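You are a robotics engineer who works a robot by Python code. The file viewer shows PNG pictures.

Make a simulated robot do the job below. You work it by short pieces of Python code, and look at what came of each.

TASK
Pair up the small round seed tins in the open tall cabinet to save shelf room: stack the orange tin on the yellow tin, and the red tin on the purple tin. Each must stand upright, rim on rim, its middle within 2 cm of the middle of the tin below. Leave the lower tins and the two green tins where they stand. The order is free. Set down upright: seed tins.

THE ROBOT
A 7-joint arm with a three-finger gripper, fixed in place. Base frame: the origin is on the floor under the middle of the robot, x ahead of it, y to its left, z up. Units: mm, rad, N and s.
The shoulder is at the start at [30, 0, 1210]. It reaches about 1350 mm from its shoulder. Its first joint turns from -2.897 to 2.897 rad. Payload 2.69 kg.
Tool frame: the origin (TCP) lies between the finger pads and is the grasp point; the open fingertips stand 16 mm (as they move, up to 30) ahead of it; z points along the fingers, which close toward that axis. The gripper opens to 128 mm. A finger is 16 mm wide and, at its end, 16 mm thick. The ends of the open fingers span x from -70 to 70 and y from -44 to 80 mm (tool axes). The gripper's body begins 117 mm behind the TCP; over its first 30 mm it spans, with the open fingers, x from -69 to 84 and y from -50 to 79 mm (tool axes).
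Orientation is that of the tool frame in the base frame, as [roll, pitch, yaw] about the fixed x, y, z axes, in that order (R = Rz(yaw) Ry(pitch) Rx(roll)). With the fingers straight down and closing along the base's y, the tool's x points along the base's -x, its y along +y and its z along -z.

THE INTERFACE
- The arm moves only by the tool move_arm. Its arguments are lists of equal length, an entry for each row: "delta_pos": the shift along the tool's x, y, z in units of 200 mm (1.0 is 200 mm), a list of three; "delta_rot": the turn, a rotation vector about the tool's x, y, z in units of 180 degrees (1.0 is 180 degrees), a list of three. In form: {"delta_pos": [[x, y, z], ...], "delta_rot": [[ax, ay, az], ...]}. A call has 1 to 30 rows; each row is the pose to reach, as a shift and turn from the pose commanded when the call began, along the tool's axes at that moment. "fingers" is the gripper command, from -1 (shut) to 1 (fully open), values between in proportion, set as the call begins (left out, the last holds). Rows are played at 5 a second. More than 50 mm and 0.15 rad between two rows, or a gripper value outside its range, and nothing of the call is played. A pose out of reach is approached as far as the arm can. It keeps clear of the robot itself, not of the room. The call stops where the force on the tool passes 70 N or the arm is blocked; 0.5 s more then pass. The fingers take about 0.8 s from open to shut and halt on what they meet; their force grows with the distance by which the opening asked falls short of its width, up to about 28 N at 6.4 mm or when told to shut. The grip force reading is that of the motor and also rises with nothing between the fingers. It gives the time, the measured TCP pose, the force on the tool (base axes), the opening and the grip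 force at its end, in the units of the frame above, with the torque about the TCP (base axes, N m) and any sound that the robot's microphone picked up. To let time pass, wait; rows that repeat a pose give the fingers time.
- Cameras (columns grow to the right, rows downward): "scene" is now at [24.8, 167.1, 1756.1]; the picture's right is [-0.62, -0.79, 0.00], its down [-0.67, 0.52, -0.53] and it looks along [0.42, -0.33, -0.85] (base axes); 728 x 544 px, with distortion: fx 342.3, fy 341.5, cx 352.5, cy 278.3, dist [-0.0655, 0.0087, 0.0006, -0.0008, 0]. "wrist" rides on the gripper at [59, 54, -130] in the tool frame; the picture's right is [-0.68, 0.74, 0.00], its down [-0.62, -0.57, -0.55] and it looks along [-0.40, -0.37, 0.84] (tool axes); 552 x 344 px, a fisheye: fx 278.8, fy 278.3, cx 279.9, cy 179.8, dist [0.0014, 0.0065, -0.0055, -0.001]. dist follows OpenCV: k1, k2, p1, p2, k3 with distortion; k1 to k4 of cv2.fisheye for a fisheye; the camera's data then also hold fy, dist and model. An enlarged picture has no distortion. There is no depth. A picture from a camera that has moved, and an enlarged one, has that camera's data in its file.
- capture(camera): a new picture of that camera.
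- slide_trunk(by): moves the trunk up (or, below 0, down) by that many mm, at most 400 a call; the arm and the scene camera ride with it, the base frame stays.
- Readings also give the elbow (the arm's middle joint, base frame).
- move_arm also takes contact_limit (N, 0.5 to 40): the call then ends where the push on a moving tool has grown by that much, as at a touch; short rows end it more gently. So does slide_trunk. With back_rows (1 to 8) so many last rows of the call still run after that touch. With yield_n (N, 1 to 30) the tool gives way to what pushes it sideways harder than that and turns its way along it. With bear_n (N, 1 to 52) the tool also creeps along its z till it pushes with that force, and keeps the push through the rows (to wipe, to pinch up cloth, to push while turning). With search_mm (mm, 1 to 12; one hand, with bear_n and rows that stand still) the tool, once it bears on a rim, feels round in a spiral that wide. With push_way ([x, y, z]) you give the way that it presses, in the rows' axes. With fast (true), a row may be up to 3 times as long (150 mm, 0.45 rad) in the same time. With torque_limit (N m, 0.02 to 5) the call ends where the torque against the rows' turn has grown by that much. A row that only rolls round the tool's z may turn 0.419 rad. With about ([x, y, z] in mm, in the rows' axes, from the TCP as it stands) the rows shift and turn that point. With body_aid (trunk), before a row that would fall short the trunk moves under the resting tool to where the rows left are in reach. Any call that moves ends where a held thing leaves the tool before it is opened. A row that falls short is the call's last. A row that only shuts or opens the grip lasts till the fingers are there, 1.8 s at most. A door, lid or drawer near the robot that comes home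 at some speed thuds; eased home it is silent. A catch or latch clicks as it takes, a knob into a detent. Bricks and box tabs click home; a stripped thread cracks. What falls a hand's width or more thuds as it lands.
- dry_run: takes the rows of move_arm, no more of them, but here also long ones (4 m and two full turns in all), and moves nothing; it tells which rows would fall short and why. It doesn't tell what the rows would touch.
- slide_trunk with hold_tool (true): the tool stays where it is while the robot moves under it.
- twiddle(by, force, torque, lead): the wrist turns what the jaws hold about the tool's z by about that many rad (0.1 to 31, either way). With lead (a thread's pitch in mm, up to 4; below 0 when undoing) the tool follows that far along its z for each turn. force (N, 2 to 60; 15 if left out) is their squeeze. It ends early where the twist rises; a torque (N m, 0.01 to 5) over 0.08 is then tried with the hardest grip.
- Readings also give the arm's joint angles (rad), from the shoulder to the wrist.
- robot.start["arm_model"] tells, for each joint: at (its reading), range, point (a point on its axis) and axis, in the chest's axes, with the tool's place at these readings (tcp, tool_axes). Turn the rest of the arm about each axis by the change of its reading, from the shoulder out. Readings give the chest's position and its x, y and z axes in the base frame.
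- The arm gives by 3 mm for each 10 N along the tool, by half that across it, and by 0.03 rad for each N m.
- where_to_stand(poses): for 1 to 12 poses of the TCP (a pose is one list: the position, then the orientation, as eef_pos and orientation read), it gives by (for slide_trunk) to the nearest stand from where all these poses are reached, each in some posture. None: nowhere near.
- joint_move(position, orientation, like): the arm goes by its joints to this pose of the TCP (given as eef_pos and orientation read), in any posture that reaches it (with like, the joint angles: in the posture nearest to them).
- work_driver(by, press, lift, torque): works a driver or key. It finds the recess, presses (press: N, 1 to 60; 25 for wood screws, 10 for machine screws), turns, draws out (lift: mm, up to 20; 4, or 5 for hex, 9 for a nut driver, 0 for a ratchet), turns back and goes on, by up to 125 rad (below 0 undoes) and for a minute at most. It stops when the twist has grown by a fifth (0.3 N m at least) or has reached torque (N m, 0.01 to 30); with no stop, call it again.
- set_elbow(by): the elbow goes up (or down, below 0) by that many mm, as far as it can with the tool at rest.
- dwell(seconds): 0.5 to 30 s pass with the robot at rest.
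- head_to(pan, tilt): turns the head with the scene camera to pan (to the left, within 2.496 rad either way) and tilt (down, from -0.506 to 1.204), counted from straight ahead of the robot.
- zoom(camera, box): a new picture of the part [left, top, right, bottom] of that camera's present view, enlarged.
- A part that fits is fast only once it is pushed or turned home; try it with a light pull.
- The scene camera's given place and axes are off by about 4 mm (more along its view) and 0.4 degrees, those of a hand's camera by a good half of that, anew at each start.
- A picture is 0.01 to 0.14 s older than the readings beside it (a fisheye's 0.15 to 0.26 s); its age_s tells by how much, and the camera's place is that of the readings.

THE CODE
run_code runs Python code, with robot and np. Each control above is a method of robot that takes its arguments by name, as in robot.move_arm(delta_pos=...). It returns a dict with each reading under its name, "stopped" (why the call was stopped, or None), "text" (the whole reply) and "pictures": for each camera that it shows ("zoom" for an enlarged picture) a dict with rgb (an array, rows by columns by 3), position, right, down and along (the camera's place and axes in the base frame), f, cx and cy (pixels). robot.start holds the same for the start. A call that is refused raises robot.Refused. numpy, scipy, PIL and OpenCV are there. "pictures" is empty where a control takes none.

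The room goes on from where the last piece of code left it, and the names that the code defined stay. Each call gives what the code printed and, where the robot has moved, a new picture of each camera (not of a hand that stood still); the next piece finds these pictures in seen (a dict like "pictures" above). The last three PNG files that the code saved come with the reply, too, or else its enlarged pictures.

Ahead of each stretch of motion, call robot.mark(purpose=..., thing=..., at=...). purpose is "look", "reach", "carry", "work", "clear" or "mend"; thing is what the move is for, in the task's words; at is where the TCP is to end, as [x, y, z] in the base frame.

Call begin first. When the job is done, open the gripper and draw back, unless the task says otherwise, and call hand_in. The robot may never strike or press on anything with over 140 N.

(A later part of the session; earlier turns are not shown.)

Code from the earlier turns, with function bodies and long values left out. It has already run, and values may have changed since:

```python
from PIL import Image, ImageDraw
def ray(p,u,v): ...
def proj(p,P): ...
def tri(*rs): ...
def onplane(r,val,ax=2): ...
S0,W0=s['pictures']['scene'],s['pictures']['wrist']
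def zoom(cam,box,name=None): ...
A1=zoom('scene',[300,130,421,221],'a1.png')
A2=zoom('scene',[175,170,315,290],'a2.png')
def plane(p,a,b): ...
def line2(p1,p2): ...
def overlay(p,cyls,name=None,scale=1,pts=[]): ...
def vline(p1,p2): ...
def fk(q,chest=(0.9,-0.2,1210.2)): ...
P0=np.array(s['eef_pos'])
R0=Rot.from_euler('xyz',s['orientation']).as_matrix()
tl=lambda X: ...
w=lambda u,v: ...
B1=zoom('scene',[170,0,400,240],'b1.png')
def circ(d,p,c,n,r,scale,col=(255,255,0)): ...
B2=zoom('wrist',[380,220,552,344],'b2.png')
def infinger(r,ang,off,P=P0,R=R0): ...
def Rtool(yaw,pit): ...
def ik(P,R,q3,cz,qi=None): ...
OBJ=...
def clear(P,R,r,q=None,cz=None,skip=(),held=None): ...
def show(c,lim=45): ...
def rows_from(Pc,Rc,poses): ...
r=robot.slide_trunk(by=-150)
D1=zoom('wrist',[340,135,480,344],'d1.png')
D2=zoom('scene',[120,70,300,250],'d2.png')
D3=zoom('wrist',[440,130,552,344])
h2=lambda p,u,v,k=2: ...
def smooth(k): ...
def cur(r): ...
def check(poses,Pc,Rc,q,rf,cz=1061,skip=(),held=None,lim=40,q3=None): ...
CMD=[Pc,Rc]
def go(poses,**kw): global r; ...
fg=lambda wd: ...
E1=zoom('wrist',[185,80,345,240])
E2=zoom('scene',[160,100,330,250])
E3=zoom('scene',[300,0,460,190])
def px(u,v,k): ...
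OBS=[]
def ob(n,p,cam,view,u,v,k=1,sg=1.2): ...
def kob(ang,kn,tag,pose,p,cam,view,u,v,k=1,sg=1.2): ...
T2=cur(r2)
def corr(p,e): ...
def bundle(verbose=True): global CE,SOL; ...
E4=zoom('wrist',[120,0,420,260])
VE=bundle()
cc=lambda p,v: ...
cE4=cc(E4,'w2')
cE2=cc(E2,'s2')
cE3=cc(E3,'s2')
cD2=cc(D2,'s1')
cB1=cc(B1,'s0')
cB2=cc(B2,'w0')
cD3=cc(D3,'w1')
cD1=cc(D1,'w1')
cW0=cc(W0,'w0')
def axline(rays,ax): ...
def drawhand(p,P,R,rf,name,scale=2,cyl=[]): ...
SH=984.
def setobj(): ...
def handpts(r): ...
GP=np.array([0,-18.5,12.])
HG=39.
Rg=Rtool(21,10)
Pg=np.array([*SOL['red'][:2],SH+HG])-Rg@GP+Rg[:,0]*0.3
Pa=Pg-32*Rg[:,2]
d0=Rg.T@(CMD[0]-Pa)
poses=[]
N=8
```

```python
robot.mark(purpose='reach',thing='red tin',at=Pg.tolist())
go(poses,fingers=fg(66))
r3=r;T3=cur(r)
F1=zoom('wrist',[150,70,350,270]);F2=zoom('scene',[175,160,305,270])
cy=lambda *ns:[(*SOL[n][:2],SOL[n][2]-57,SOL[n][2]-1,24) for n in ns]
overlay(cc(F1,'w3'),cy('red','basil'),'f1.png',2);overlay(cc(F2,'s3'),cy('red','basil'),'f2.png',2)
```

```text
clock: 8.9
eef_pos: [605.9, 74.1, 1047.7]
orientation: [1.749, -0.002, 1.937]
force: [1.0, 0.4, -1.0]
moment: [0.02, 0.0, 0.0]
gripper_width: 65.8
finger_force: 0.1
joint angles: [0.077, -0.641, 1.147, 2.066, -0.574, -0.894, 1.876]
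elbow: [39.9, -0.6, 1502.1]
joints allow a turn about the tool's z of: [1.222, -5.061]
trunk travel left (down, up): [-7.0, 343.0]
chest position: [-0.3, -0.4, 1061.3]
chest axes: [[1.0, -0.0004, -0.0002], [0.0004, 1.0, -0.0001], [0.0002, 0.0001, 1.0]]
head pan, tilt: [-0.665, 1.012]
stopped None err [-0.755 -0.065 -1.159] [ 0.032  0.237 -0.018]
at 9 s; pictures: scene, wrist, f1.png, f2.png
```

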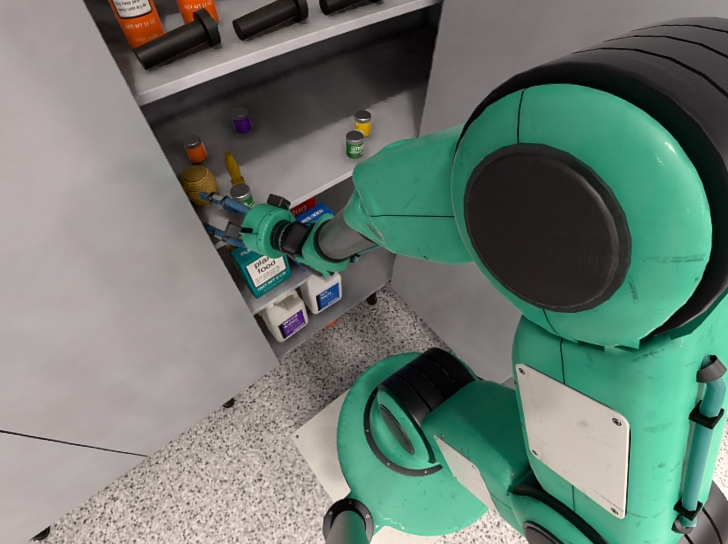

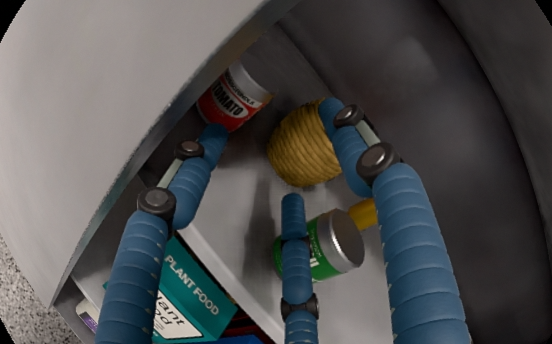

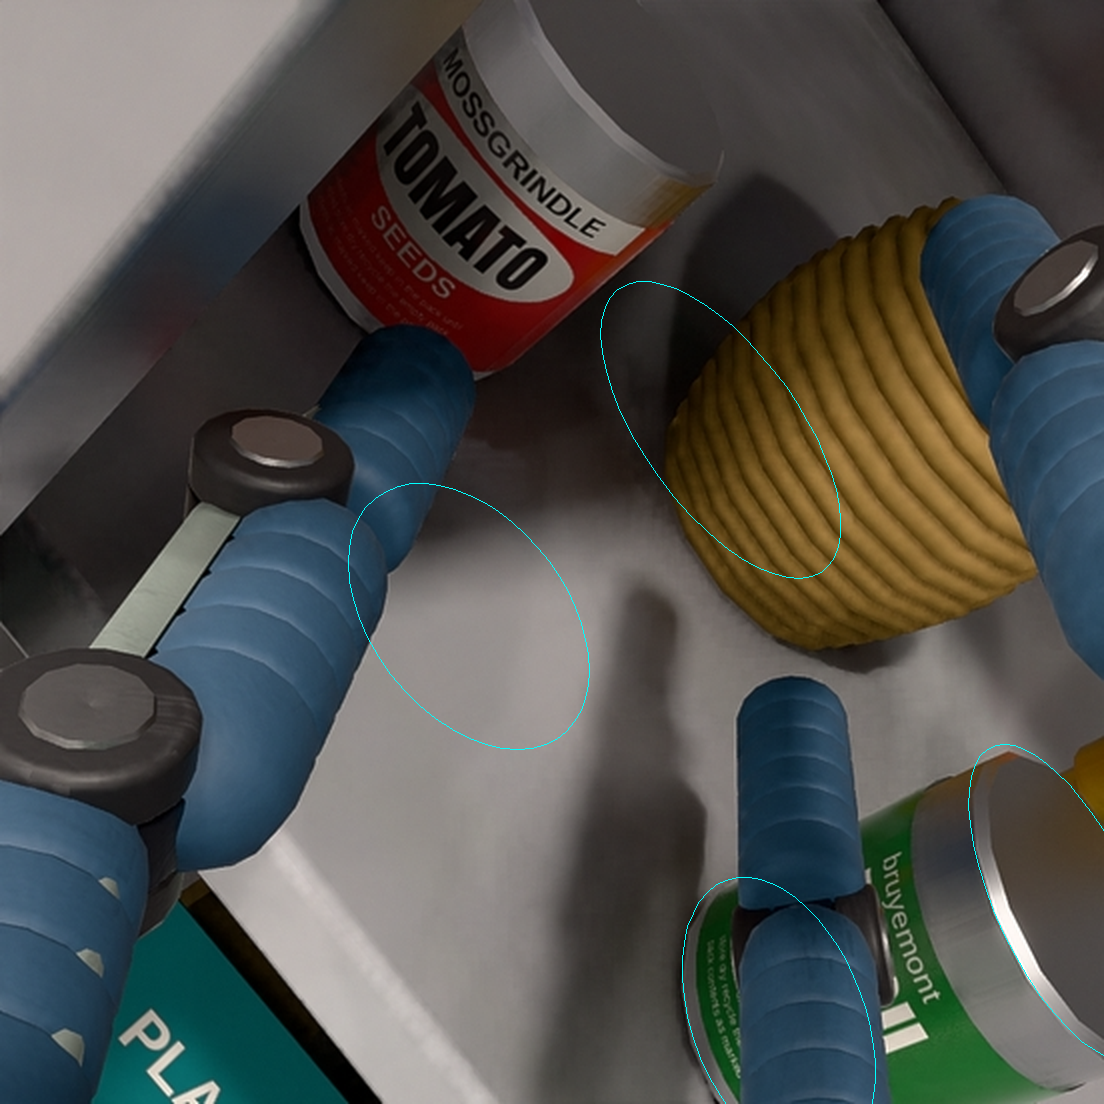

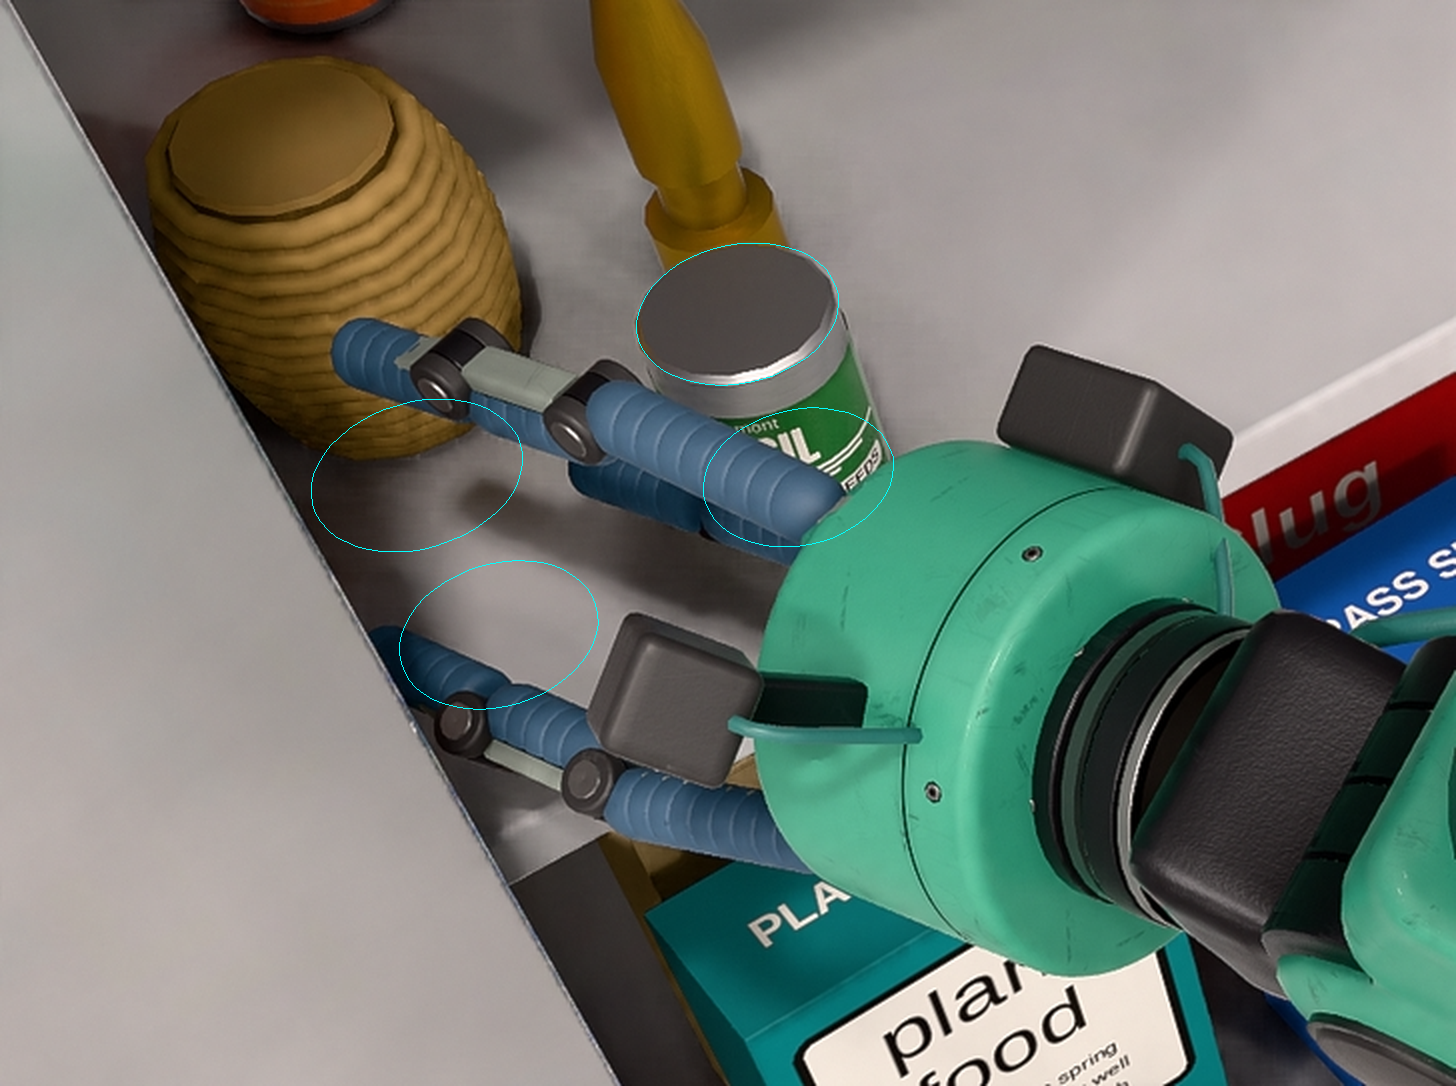

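```python
G1=zoom('wrist',[180,45,290,150]);overlay(G1,[],'g1.png',2)
G2=zoom('wrist',[120,0,420,260]);Image.fromarray((255*(G2['rgb']/255.)**0.6).astype(np.uint8)).resize((1104,1104),Image.LANCZOS).save('g2.png')
cF1=cc(F1,'w3')
print(onplane(h2(cF1,622,62),1041.8))
for uv in [(300,240),(330,295),(365,330),(480,378)]: print(onplane(h2(cF1,*uv),SH+0.5))
```

```text
[ 687.264  146.187 1041.8  ]
[666.02  156.711 984.5  ]
[663.551 145.974 984.5  ]
[665.596 138.334 984.5  ]
[685.263 122.947 984.5  ]
at 9 s; pictures: g1.png, g2.png
```

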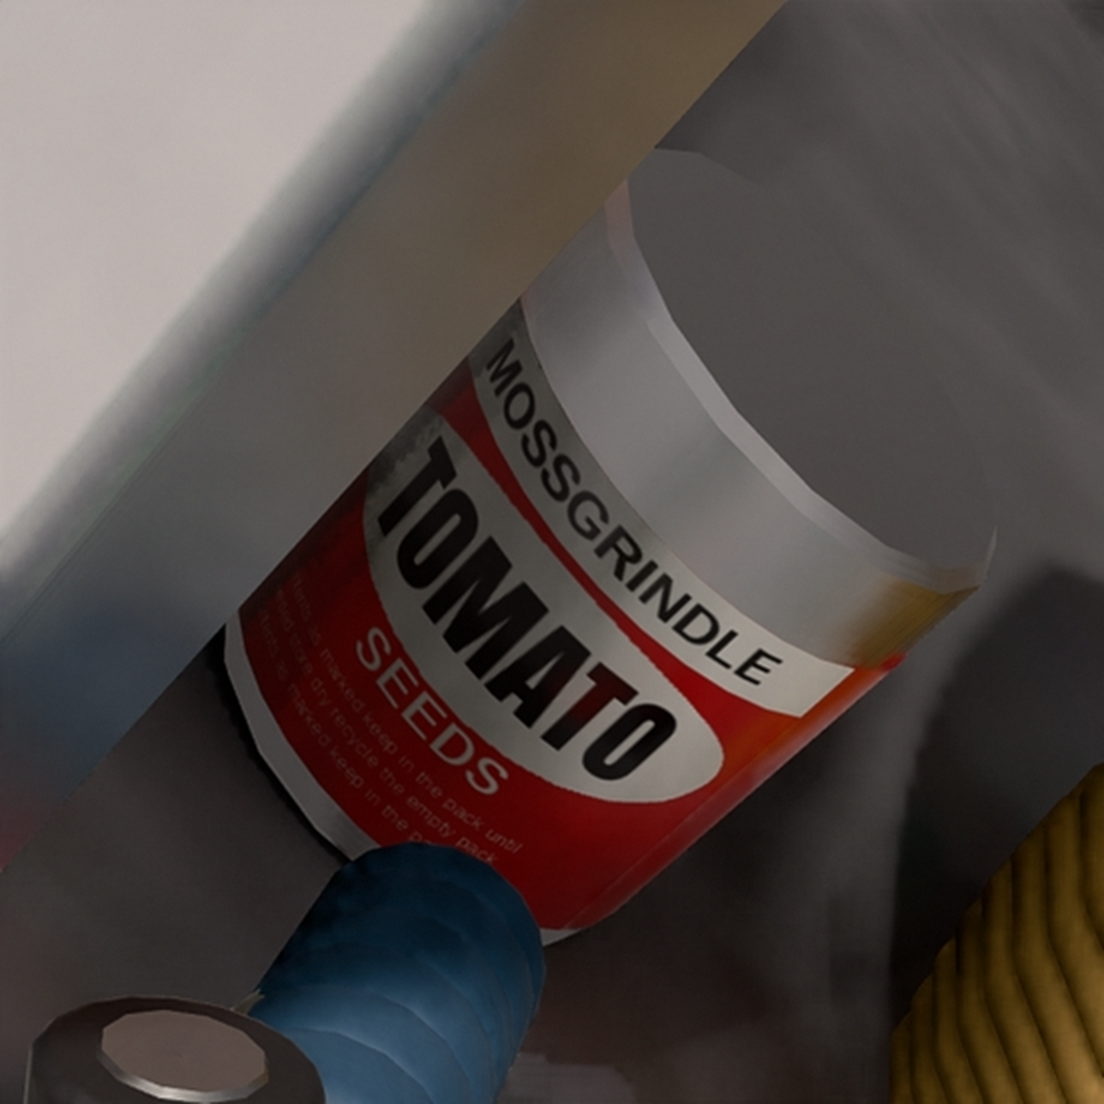

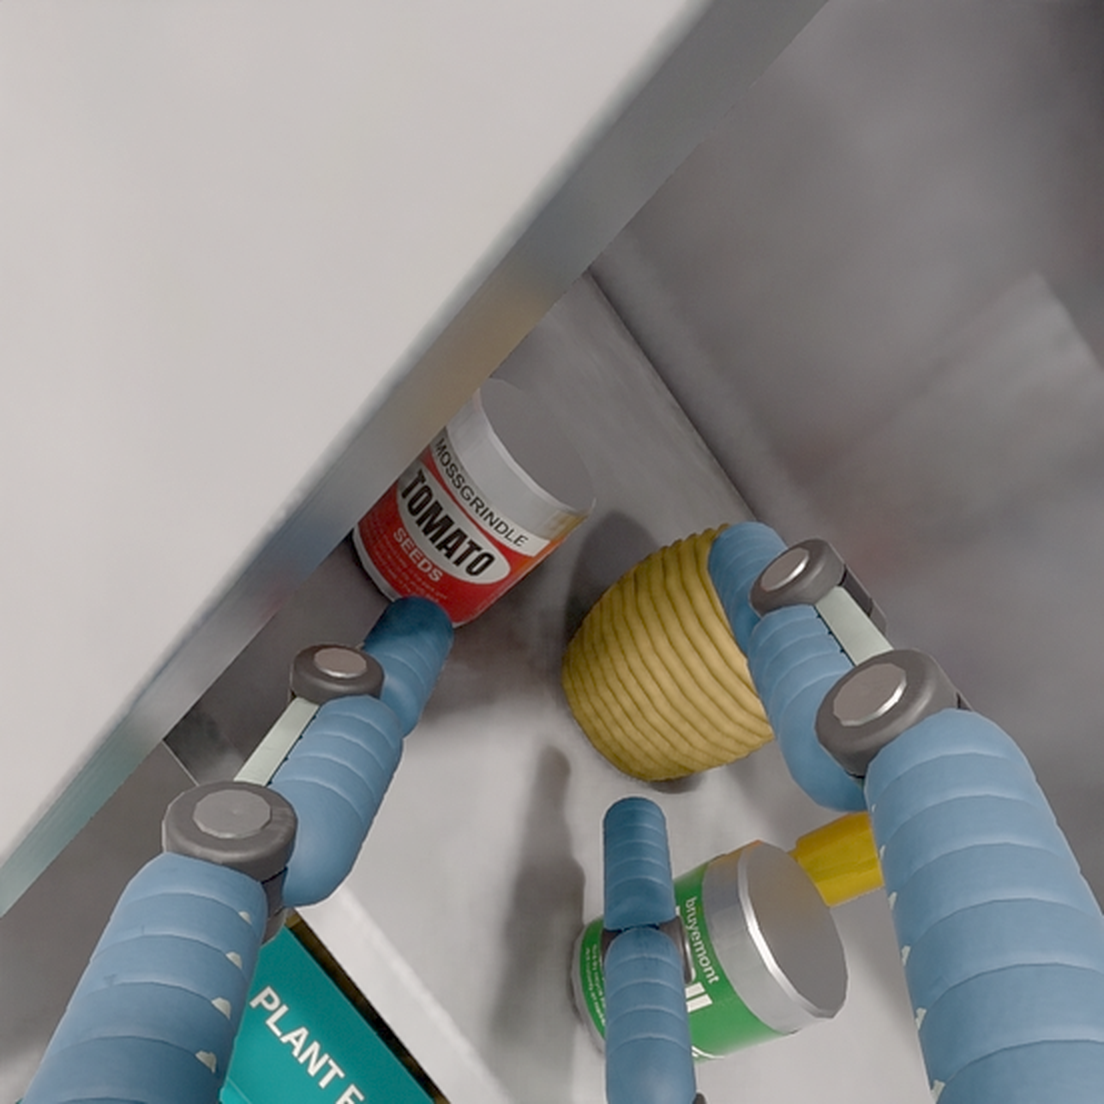

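```python
OBS[:]=[(('red0',)+o[1:]) if o[0]=='red' else o for o in OBS]
cF2=cc(F2,'s3')
Rcam=R0.T@np.stack([W0['right'],W0['down'],W0['along']],1);Pcam=R0.T@(cc(W0,'w0')['position']-P0);print(Pcam,Rcam)
def drawbody(p,T,name,scale=2,a=14,b=14,d0=-2,d1=-26,tw=None):
    P,R=T;im=overlay(p,[],None,scale);d=ImageDraw.Draw(im)
    C=np.array([[sx*a,sy*b,z] for z in (d0,d1) for sx,sy in((1,1),(1,-1),(-1,-1),(-1,1))])@Rcam.T+Pcam
    if p['position'][2]>1500:
        uv=(proj(p,C@R.T+P)+.5)*scale-.5
        for i,j in [(0,1),(1,2),(2,3),(3,0),(4,5),(5,6),(6,7),(7,4),(0,4),(1,5),(2,6),(3,7)]: d.line([tuple(uv[i]),tuple(uv[j])],fill=(255,0,0))
        for z in (-122,-170): circ(d,p,P+R[:,2]*z,R[:,2],50,scale)
    for z,rad in tw: circ(d,p,np.array([*SOL['twine'][:2],z]),[0,0,1],rad,scale,(0,255,255))
    im.save(name);return C
tw=[(SH+2,30),(SH+38,41),(SH+58,38),(SH+75,30)]
print(drawbody(cF2,T3,'f2.png',tw=tw));drawbody(cD2,(P0+[0.7,-1,-150],R0),'d2.png',tw=tw);drawbody(cc(E1,'w2'),T2,'e1.png',tw=tw)
```

```text
[  58.973   55.01  -129.431] [[-0.677 -0.616 -0.403]
 [ 0.736 -0.567 -0.37 ]
 [-0.    -0.547  0.837]]
[[  41.675   58.108 -138.769]
 [  58.915   73.992 -123.455]
 [  77.881   53.392 -123.442]
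 [  60.641   37.508 -138.756]
 [  51.339   66.991 -158.862]
 [  68.579   82.875 -143.548]
 [  87.544   62.276 -143.535]
 [  70.304   46.392 -158.85 ]]
at 9 s; pictures: f2.png, d2.png, e1.png
```

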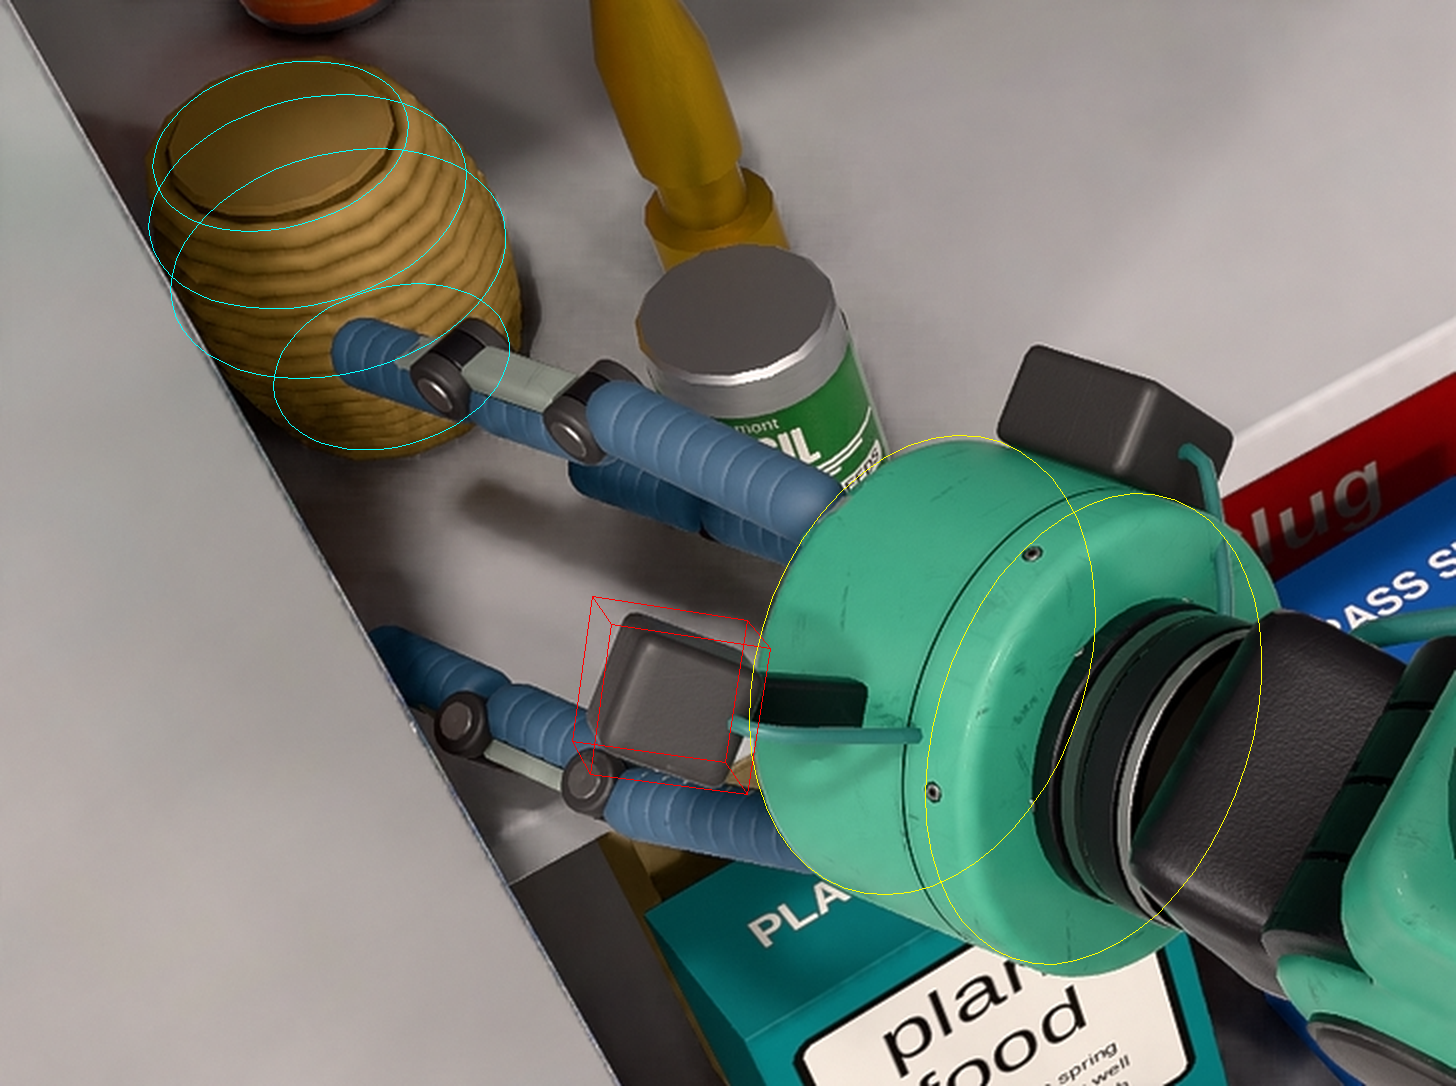

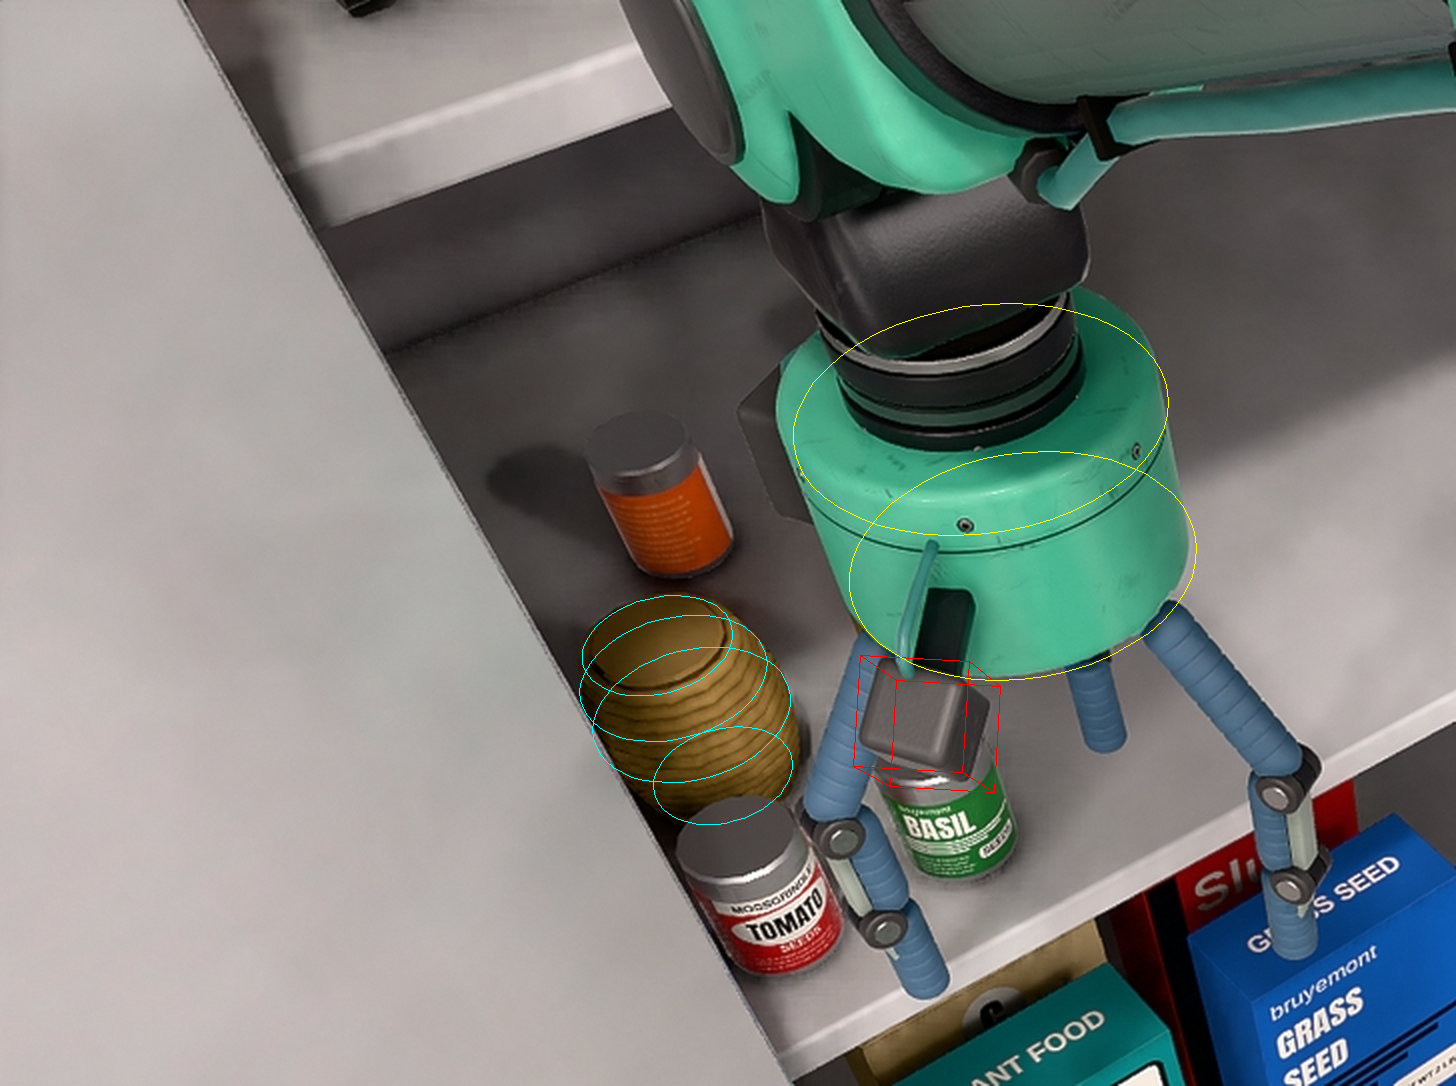

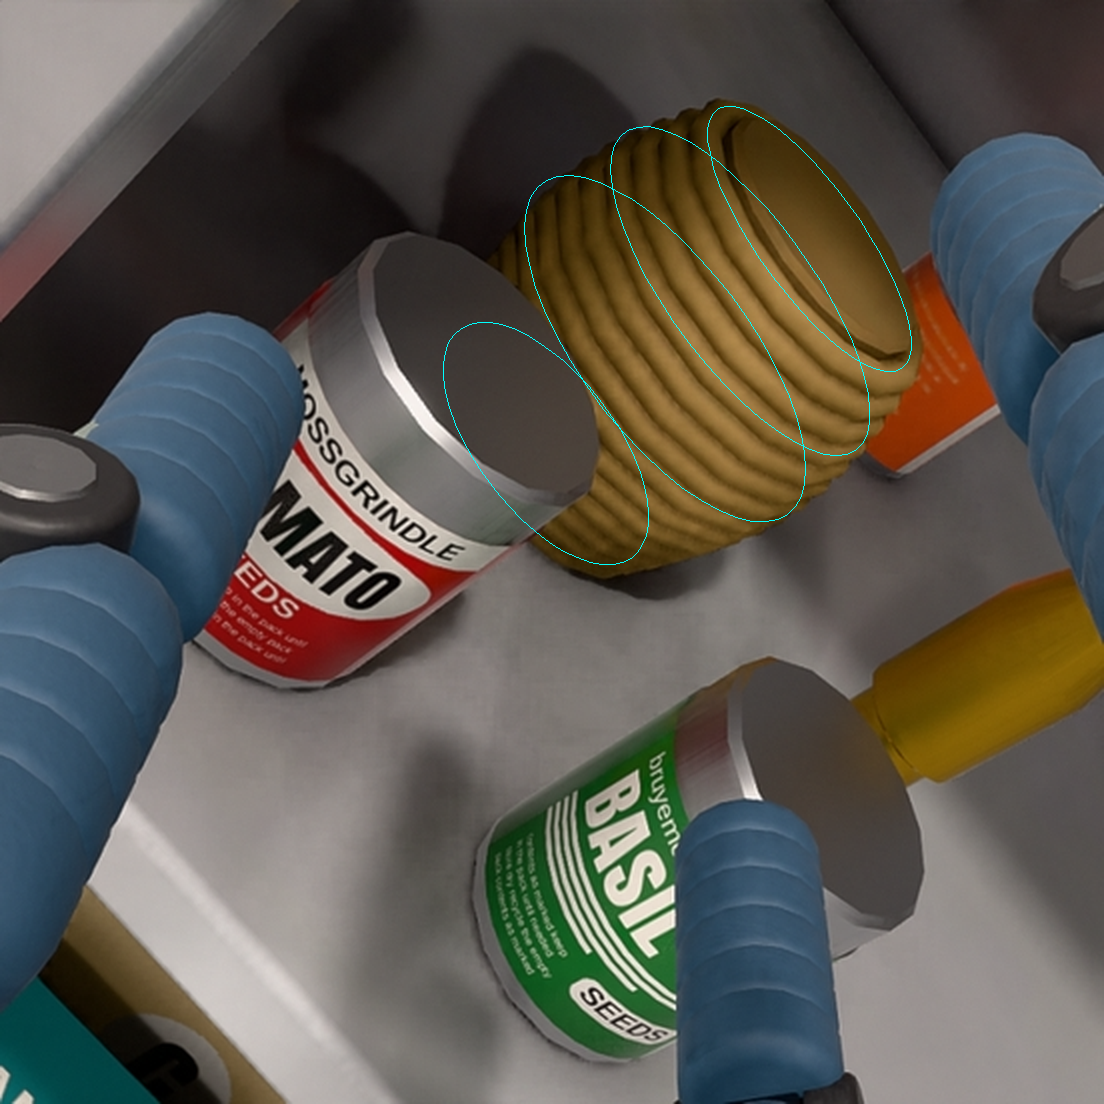

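```python
_hp=handpts
g=np.linspace(-1,1,5)
CAMB=np.array([[a*12,b*12,-14+c*10] for a in g for b in g for c in g if max(abs(a),abs(b),abs(c))==1])@Rcam.T+Pcam
import functools
@functools.lru_cache(None)
def handpts(r):
    H,tip=_hp(r);H=np.delete(H,len(H)-4,0)
    return np.r_[H,np.c_[CAMB,np.full(len(CAMB),2.)]],tip
RED=np.array([687.3,146.5]);OBJ['red'][:2]=RED;OBJ['twine'][2]=42.5
for pit in (10,14,18,22):
  for gz in (10,15):
    for yaw in (38,41,44,47,50):
        GP=np.array([0,-18.5,gz]);R=Rtool(yaw,pit);P=np.array([*RED,SH+40])-R@GP
        print(pit,gz,yaw,show(clear(P,R,41),20))
```

```text
10 10 38 {'ldoor': -6.2, 'red': 3.2, 'twine': 3.2, 'basil': 16.3}
10 10 41 {'ldoor': -2.7, 'twine': 1.6, 'red': 3.2, 'basil': 10.0}
10 10 44 {'twine': -0.2, 'ldoor': 3.1, 'red': 3.2, 'basil': 4.3}
10 10 47 {'basil': -2.5, 'twine': -1.7, 'red': 3.2, 'ldoor': 10.4}
10 10 50 {'basil': -5.0, 'twine': -3.0, 'red': 3.2, 'ldoor': 17.6}
10 15 38 {'ldoor': -3.2, 'red': 3.2, 'twine': 5.0, 'basil': 16.4}
10 15 41 {'ldoor': 1.2, 'twine': 2.9, 'red': 3.2, 'basil': 10.7}
10 15 44 {'twine': 1.0, 'red': 3.2, 'basil': 4.9, 'ldoor': 6.7}
10 15 47 {'basil': -2.0, 'twine': -1.0, 'red': 3.2, 'ldoor': 14.0}
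10 15 50 {'basil': -5.7, 'twine': -2.8, 'red': 3.2}
14 10 38 {'ldoor': -10.4, 'red': 3.2, 'twine': 3.2, 'basil': 18.5}
14 10 41 {'ldoor': -8.0, 'twine': 1.6, 'red': 3.2, 'basil': 13.6}
14 10 44 {'ldoor': -1.7, 'twine': -0.2, 'red': 3.2, 'basil': 8.4}
14 10 47 {'twine': -1.8, 'basil': 2.8, 'red': 3.2, 'ldoor': 5.3}
14 10 50 {'twine': -3.0, 'basil': -1.6, 'red': 3.2, 'ldoor': 12.3}
14 15 38 {'ldoor': -7.9, 'red': 3.2, 'twine': 4.9, 'basil': 17.6}
14 15 41 {'ldoor': -4.3, 'twine': 2.9, 'red': 3.2, 'basil': 12.8}
14 15 44 {'twine': 1.0, 'ldoor': 1.7, 'red': 3.2, 'basil': 8.0}
14 15 47 {'twine': -1.1, 'red': 3.2, 'basil': 3.5, 'ldoor': 8.9}
14 15 50 {'twine': -2.8, 'basil': -0.4, 'red': 3.2, 'ldoor': 16.0}
18 10 38 {'ldoor': -9.6, 'twine': 3.1, 'red': 3.2}
18 10 41 {'ldoor': -9.7, 'twine': 1.5, 'red': 3.2, 'basil': 17.6}
18 10 44 {'ldoor': -6.5, 'twine': -0.3, 'red': 3.2, 'basil': 13.6}
18 10 47 {'twine': -1.8, 'ldoor': -0.1, 'red': 3.2, 'basil': 9.4}
18 10 50 {'twine': -3.0, 'red': 3.2, 'basil': 4.3, 'ldoor': 6.5}
18 15 38 {'ldoor': -9.4, 'red': 3.2, 'twine': 4.8}
18 15 41 {'ldoor': -10.0, 'twine': 2.8, 'red': 3.2, 'basil': 16.7}
18 15 44 {'ldoor': -3.6, 'twine': 0.9, 'red': 3.2, 'basil': 13.2}
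18 15 47 {'twine': -1.1, 'red': 3.2, 'ldoor': 3.3, 'basil': 10.4}
18 15 50 {'twine': -2.9, 'red': 3.2, 'basil': 5.3, 'ldoor': 10.2}
22 10 38 {'ldoor': -10.2, 'twine': 3.1, 'red': 3.2}
22 10 41 {'ldoor': -9.6, 'twine': 1.4, 'red': 3.2}
22 10 44 {'ldoor': -9.2, 'twine': -0.3, 'red': 3.2, 'basil': 19.9}
22 10 47 {'ldoor': -4.1, 'twine': -1.8, 'red': 3.2, 'basil': 15.6}
22 10 50 {'twine': -3.0, 'ldoor': 1.5, 'red': 3.2, 'basil': 12.3}
22 15 38 {'ldoor': -10.1, 'red': 3.2, 'twine': 4.7}
22 15 41 {'ldoor': -9.4, 'twine': 2.7, 'red': 3.2}
22 15 44 {'ldoor': -7.8, 'twine': 0.8, 'red': 3.2, 'basil': 19.2}
22 15 47 {'ldoor': -2.6, 'twine': -1.2, 'red': 3.2, 'basil': 17.0}
22 15 50 {'twine': -2.9, 'red': 3.2, 'ldoor': 4.0, 'basil': 13.4}
at 9 s; pictures: none, as the robot has not moved
```

```python
from scipy.optimize import minimize
PIT=9;GP=np.array([0,-18.5,15.]);HG=41.
Rg=Rtool(43,PIT);Pg=np.array([*RED,SH+HG])-Rg@GP+Rg[:,0]*0.5
print(Pg,show(clear(Pg,Rg,41)))
for b in (5,10,15,20,25,30,35,40): print(b,show(clear(Pg-b*Rg[:,2],Rg,41),20))
Pa=Pg-30*Rg[:,2];Ps=CMD[0].copy()
def mk(v,N=12):
    out=[]
    for k in smooth(np.linspace(0,1,N+1)[1:]):
        P=Ps+(Pa-Ps)*k+4*k*(1-k)*np.array([v[0],v[1],0])
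        out.append((P,Rtool(21+22*k,10+(PIT-10)*k)))
    return out
def cost(v): return sum(sum(np.exp(-c/3) for c in clear(P,R,41).values()) for P,R in mk(v))
so=minimize(cost,[1,-1],method='Nelder-Mead',options=dict(xatol=.3,fatol=1e-3,initial_simplex=[[0,0],[5,0],[0,-5]]));print(so.x)
poses=mk(so.x);check(poses,*CMD,r['joint angles'],41,lim=25)
print(robot.dry_run(**rows_from(*CMD,poses+[(Pg,Rg)]))['text'])
```

```text
[ 678.24   138.735 1045.619] {'twine': 2.2, 'red': 2.7, 'ldoor': 5.7, 'basil': 6.9, 'shelf': 27.7}
5 {'red': 2.7, 'twine': 3.6, 'basil': 6.4, 'ldoor': 10.5}
10 {'red': 2.8, 'twine': 5.6, 'basil': 5.7, 'ldoor': 15.3}
15 {'red': 3.4, 'basil': 4.9, 'twine': 7.9, 'ldoor': 17.3}
20 {'basil': 4.3, 'red': 4.7, 'twine': 9.6, 'ldoor': 16.6}
25 {'basil': 3.4, 'red': 6.6, 'twine': 9.9, 'ldoor': 15.8}
30 {'basil': 2.6, 'red': 9.0, 'twine': 10.5, 'ldoor': 13.9}
35 {'basil': 1.9, 'twine': 11.5, 'red': 11.8, 'ldoor': 12.5}
40 {'basil': 1.1, 'ldoor': 11.5, 'twine': 12.9, 'red': 15.0}
[-12.403  -4.061]
0 [ 607.   75. 1049.] 1 0.008 [ 0.08 -0.64  1.15  2.07 -0.58 -0.9   1.88] True {'ldoor': 9.0, 'basil': 10.1}
1 [ 607.   76. 1049.] 2 0.021 [ 0.09 -0.63  1.15  2.06 -0.62 -0.91  1.89] True {'ldoor': 8.0, 'basil': 9.9}
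2 [ 608.   79. 1049.] 3 0.032 [ 0.11 -0.62  1.15  2.05 -0.68 -0.93  1.92] True {'ldoor': 7.0, 'basil': 9.7}
3 [ 610.   83. 1049.] 4 0.040 [ 0.12 -0.6   1.15  2.03 -0.74 -0.95  1.95] True {'ldoor': 6.8, 'basil': 9.8}
4 [ 614.   87. 1049.] 6 0.045 [ 0.14 -0.58  1.15  2.01 -0.81 -0.97  1.97] True {'ldoor': 8.5, 'basil': 9.8}
5 [ 619.   92. 1050.] 8 0.048 [ 0.15 -0.55  1.15  1.98 -0.87 -1.    2.  ] True {'ldoor': 11.1, 'basil': 11.8}
6 [ 626.   98. 1050.] 9 0.048 [ 0.16 -0.52  1.15  1.95 -0.93 -1.02  2.03] True {'ldoor': 8.8, 'basil': 12.4}
7 [ 634.  104. 1050.] 10 0.045 [ 0.16 -0.49  1.15  1.91 -0.98 -1.04  2.05] True {'ldoor': 6.2, 'basil': 6.8, 'twine': 24.4}
8 [ 642.  109. 1050.] 10 0.040 [ 0.17 -0.46  1.15  1.87 -1.03 -1.06  2.07] True {'basil': 4.5, 'ldoor': 5.8, 'twine': 18.2, 'red': 20.2}
9 [ 649.  114. 1050.] 9 0.032 [ 0.16 -0.44  1.15  1.84 -1.06 -1.07  2.08] True {'basil': 4.8, 'ldoor': 8.8, 'red': 13.8, 'twine': 13.8}
10 [ 655.  117. 1050.] 6 0.021 [ 0.16 -0.42  1.15  1.82 -1.08 -1.08  2.09] True {'basil': 3.3, 'red': 10.1, 'twine': 11.3, 'ldoor': 12.4}
11 [ 657.  119. 1050.] 2 0.008 [ 0.16 -0.42  1.15  1.81 -1.09 -1.08  2.1 ] True {'basil': 2.6, 'red': 9.0, 'twine': 10.5, 'ldoor': 13.9}
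every row is in reach
at 9 s; pictures: scene, wrist
```

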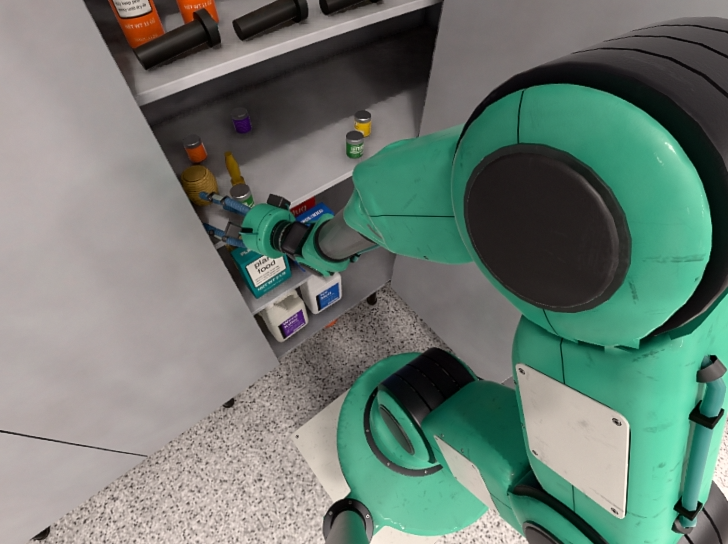

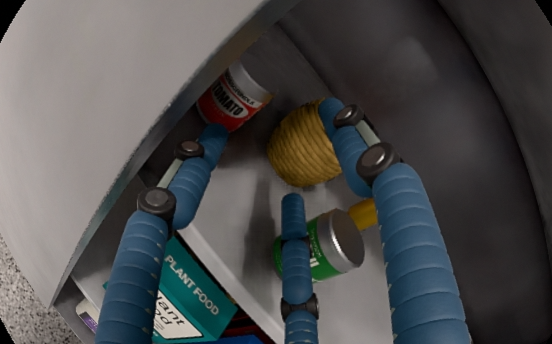

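```python
Pa=Pg-28*Rg[:,2]+[0,0,10]
so=minimize(cost,[1,-1],method='Nelder-Mead',options=dict(xatol=.3,fatol=1e-3,initial_simplex=[[0,0],[-5,0],[0,-5]]));print(so.x)
poses=mk(so.x);check(poses,*CMD,r['joint angles'],41,lim=25)
worst=min(min(clear(P,R,41).values()) for P,R in poses);print(worst)
if worst>5.5:
    robot.mark(purpose='reach',thing='red tin',at=Pg.tolist())
    go(poses,contact_limit=8)
    r4=r;T4=cur(r)
    H1=zoom('wrist',[190,80,370,260]);H2=zoom('scene',[165,150,305,270])
    cyo=lambda *ns:[(*OBJ[n][:2],OBJ[n][3]-57,OBJ[n][3]-1,24) for n in ns]
    overlay(cc(H1,'w4'),cyo('red','basil'),'f1.png',2);overlay(cc(H2,'s4'),cyo('red','basil'),'f2.png',2)
```

```text
[-13.049  -5.646]
0 [ 607.   75. 1049.] 1 0.008 [ 0.08 -0.64  1.15  2.07 -0.59 -0.9   1.88] True {'ldoor': 9.0, 'basil': 10.0}
1 [ 607.   76. 1050.] 2 0.021 [ 0.09 -0.63  1.15  2.06 -0.62 -0.91  1.9 ] True {'ldoor': 8.2, 'basil': 9.8}
2 [ 608.   78. 1051.] 3 0.032 [ 0.11 -0.63  1.15  2.05 -0.68 -0.93  1.92] True {'ldoor': 7.2, 'basil': 9.4}
3 [ 610.   82. 1052.] 4 0.040 [ 0.13 -0.61  1.15  2.03 -0.75 -0.94  1.95] True {'ldoor': 6.9, 'basil': 9.2}
4 [ 614.   86. 1053.] 6 0.045 [ 0.14 -0.59  1.15  2.01 -0.81 -0.97  1.99] True {'ldoor': 8.5, 'basil': 9.0}
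5 [ 619.   91. 1054.] 8 0.048 [ 0.15 -0.57  1.15  1.98 -0.88 -0.99  2.02] True {'basil': 10.9, 'ldoor': 12.0}
6 [ 626.   97. 1056.] 9 0.048 [ 0.16 -0.54  1.15  1.94 -0.94 -1.01  2.04] True {'ldoor': 9.4, 'basil': 11.9}
7 [ 635.  104. 1057.] 10 0.045 [ 0.16 -0.51  1.15  1.91 -0.99 -1.03  2.07] True {'ldoor': 6.4, 'basil': 6.5, 'twine': 23.8}
8 [ 643.  110. 1058.] 10 0.040 [ 0.16 -0.48  1.15  1.87 -1.03 -1.05  2.09] True {'basil': 5.1, 'ldoor': 5.8, 'twine': 17.5, 'red': 19.5}
9 [ 651.  115. 1059.] 9 0.032 [ 0.16 -0.46  1.15  1.84 -1.07 -1.06  2.11] True {'basil': 5.5, 'ldoor': 9.5, 'red': 13.0, 'twine': 13.2}
10 [ 656.  119. 1060.] 6 0.021 [ 0.16 -0.44  1.15  1.82 -1.09 -1.07  2.12] True {'basil': 5.1, 'red': 9.2, 'twine': 10.9, 'ldoor': 13.1}
11 [ 658.  120. 1060.] 2 0.008 [ 0.16 -0.44  1.15  1.81 -1.09 -1.07  2.12] True {'basil': 5.1, 'red': 8.0, 'twine': 10.2, 'ldoor': 14.7}
5.111320852636174
at 9 s; pictures: none, as the robot has not moved
```

```python
robot.mark(purpose='reach',thing='red tin',at=Pg.tolist())
go(poses,contact_limit=8)
r4=r;T4=cur(r)
H1=zoom('wrist',[190,80,370,260]);H2=zoom('scene',[165,150,305,270])
cyo=lambda *ns:[(*OBJ[n][:2],OBJ[n][3]-57,OBJ[n][3]-1,24) for n in ns]
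overlay(cc(H1,'w4'),cyo('red','basil'),'f1.png',2);overlay(cc(H2,'s4'),cyo('red','basil'),'f2.png',2)
```

```text
clock: 12.8
eef_pos: [657.2, 120.6, 1057.1]
orientation: [1.73, -0.003, 2.317]
force: [-0.5, -0.1, 0.2]
moment: [0.0, 0.01, -0.03]
gripper_width: 65.8
finger_force: 0.1
joint angles: [0.159, -0.379, 1.077, 1.854, -1.079, -1.082, 2.093]
elbow: [138.3, -19.1, 1502.1]
joints allow a turn about the tool's z of: [1.047, -5.411]
trunk travel left (down, up): [-7.0, 343.0]
chest position: [-0.6, -0.4, 1061.3]
chest axes: [[1.0, -0.0004, 0.0001], [0.0004, 1.0, -0.0001], [-0.0001, 0.0001, 1.0]]
head pan, tilt: [-0.667, 1.012]
stopped None err [-0.815  0.725 -2.899] [ 0.043  0.206 -0.245]
at 13 s; pictures: scene, wrist, f1.png, f2.png
```

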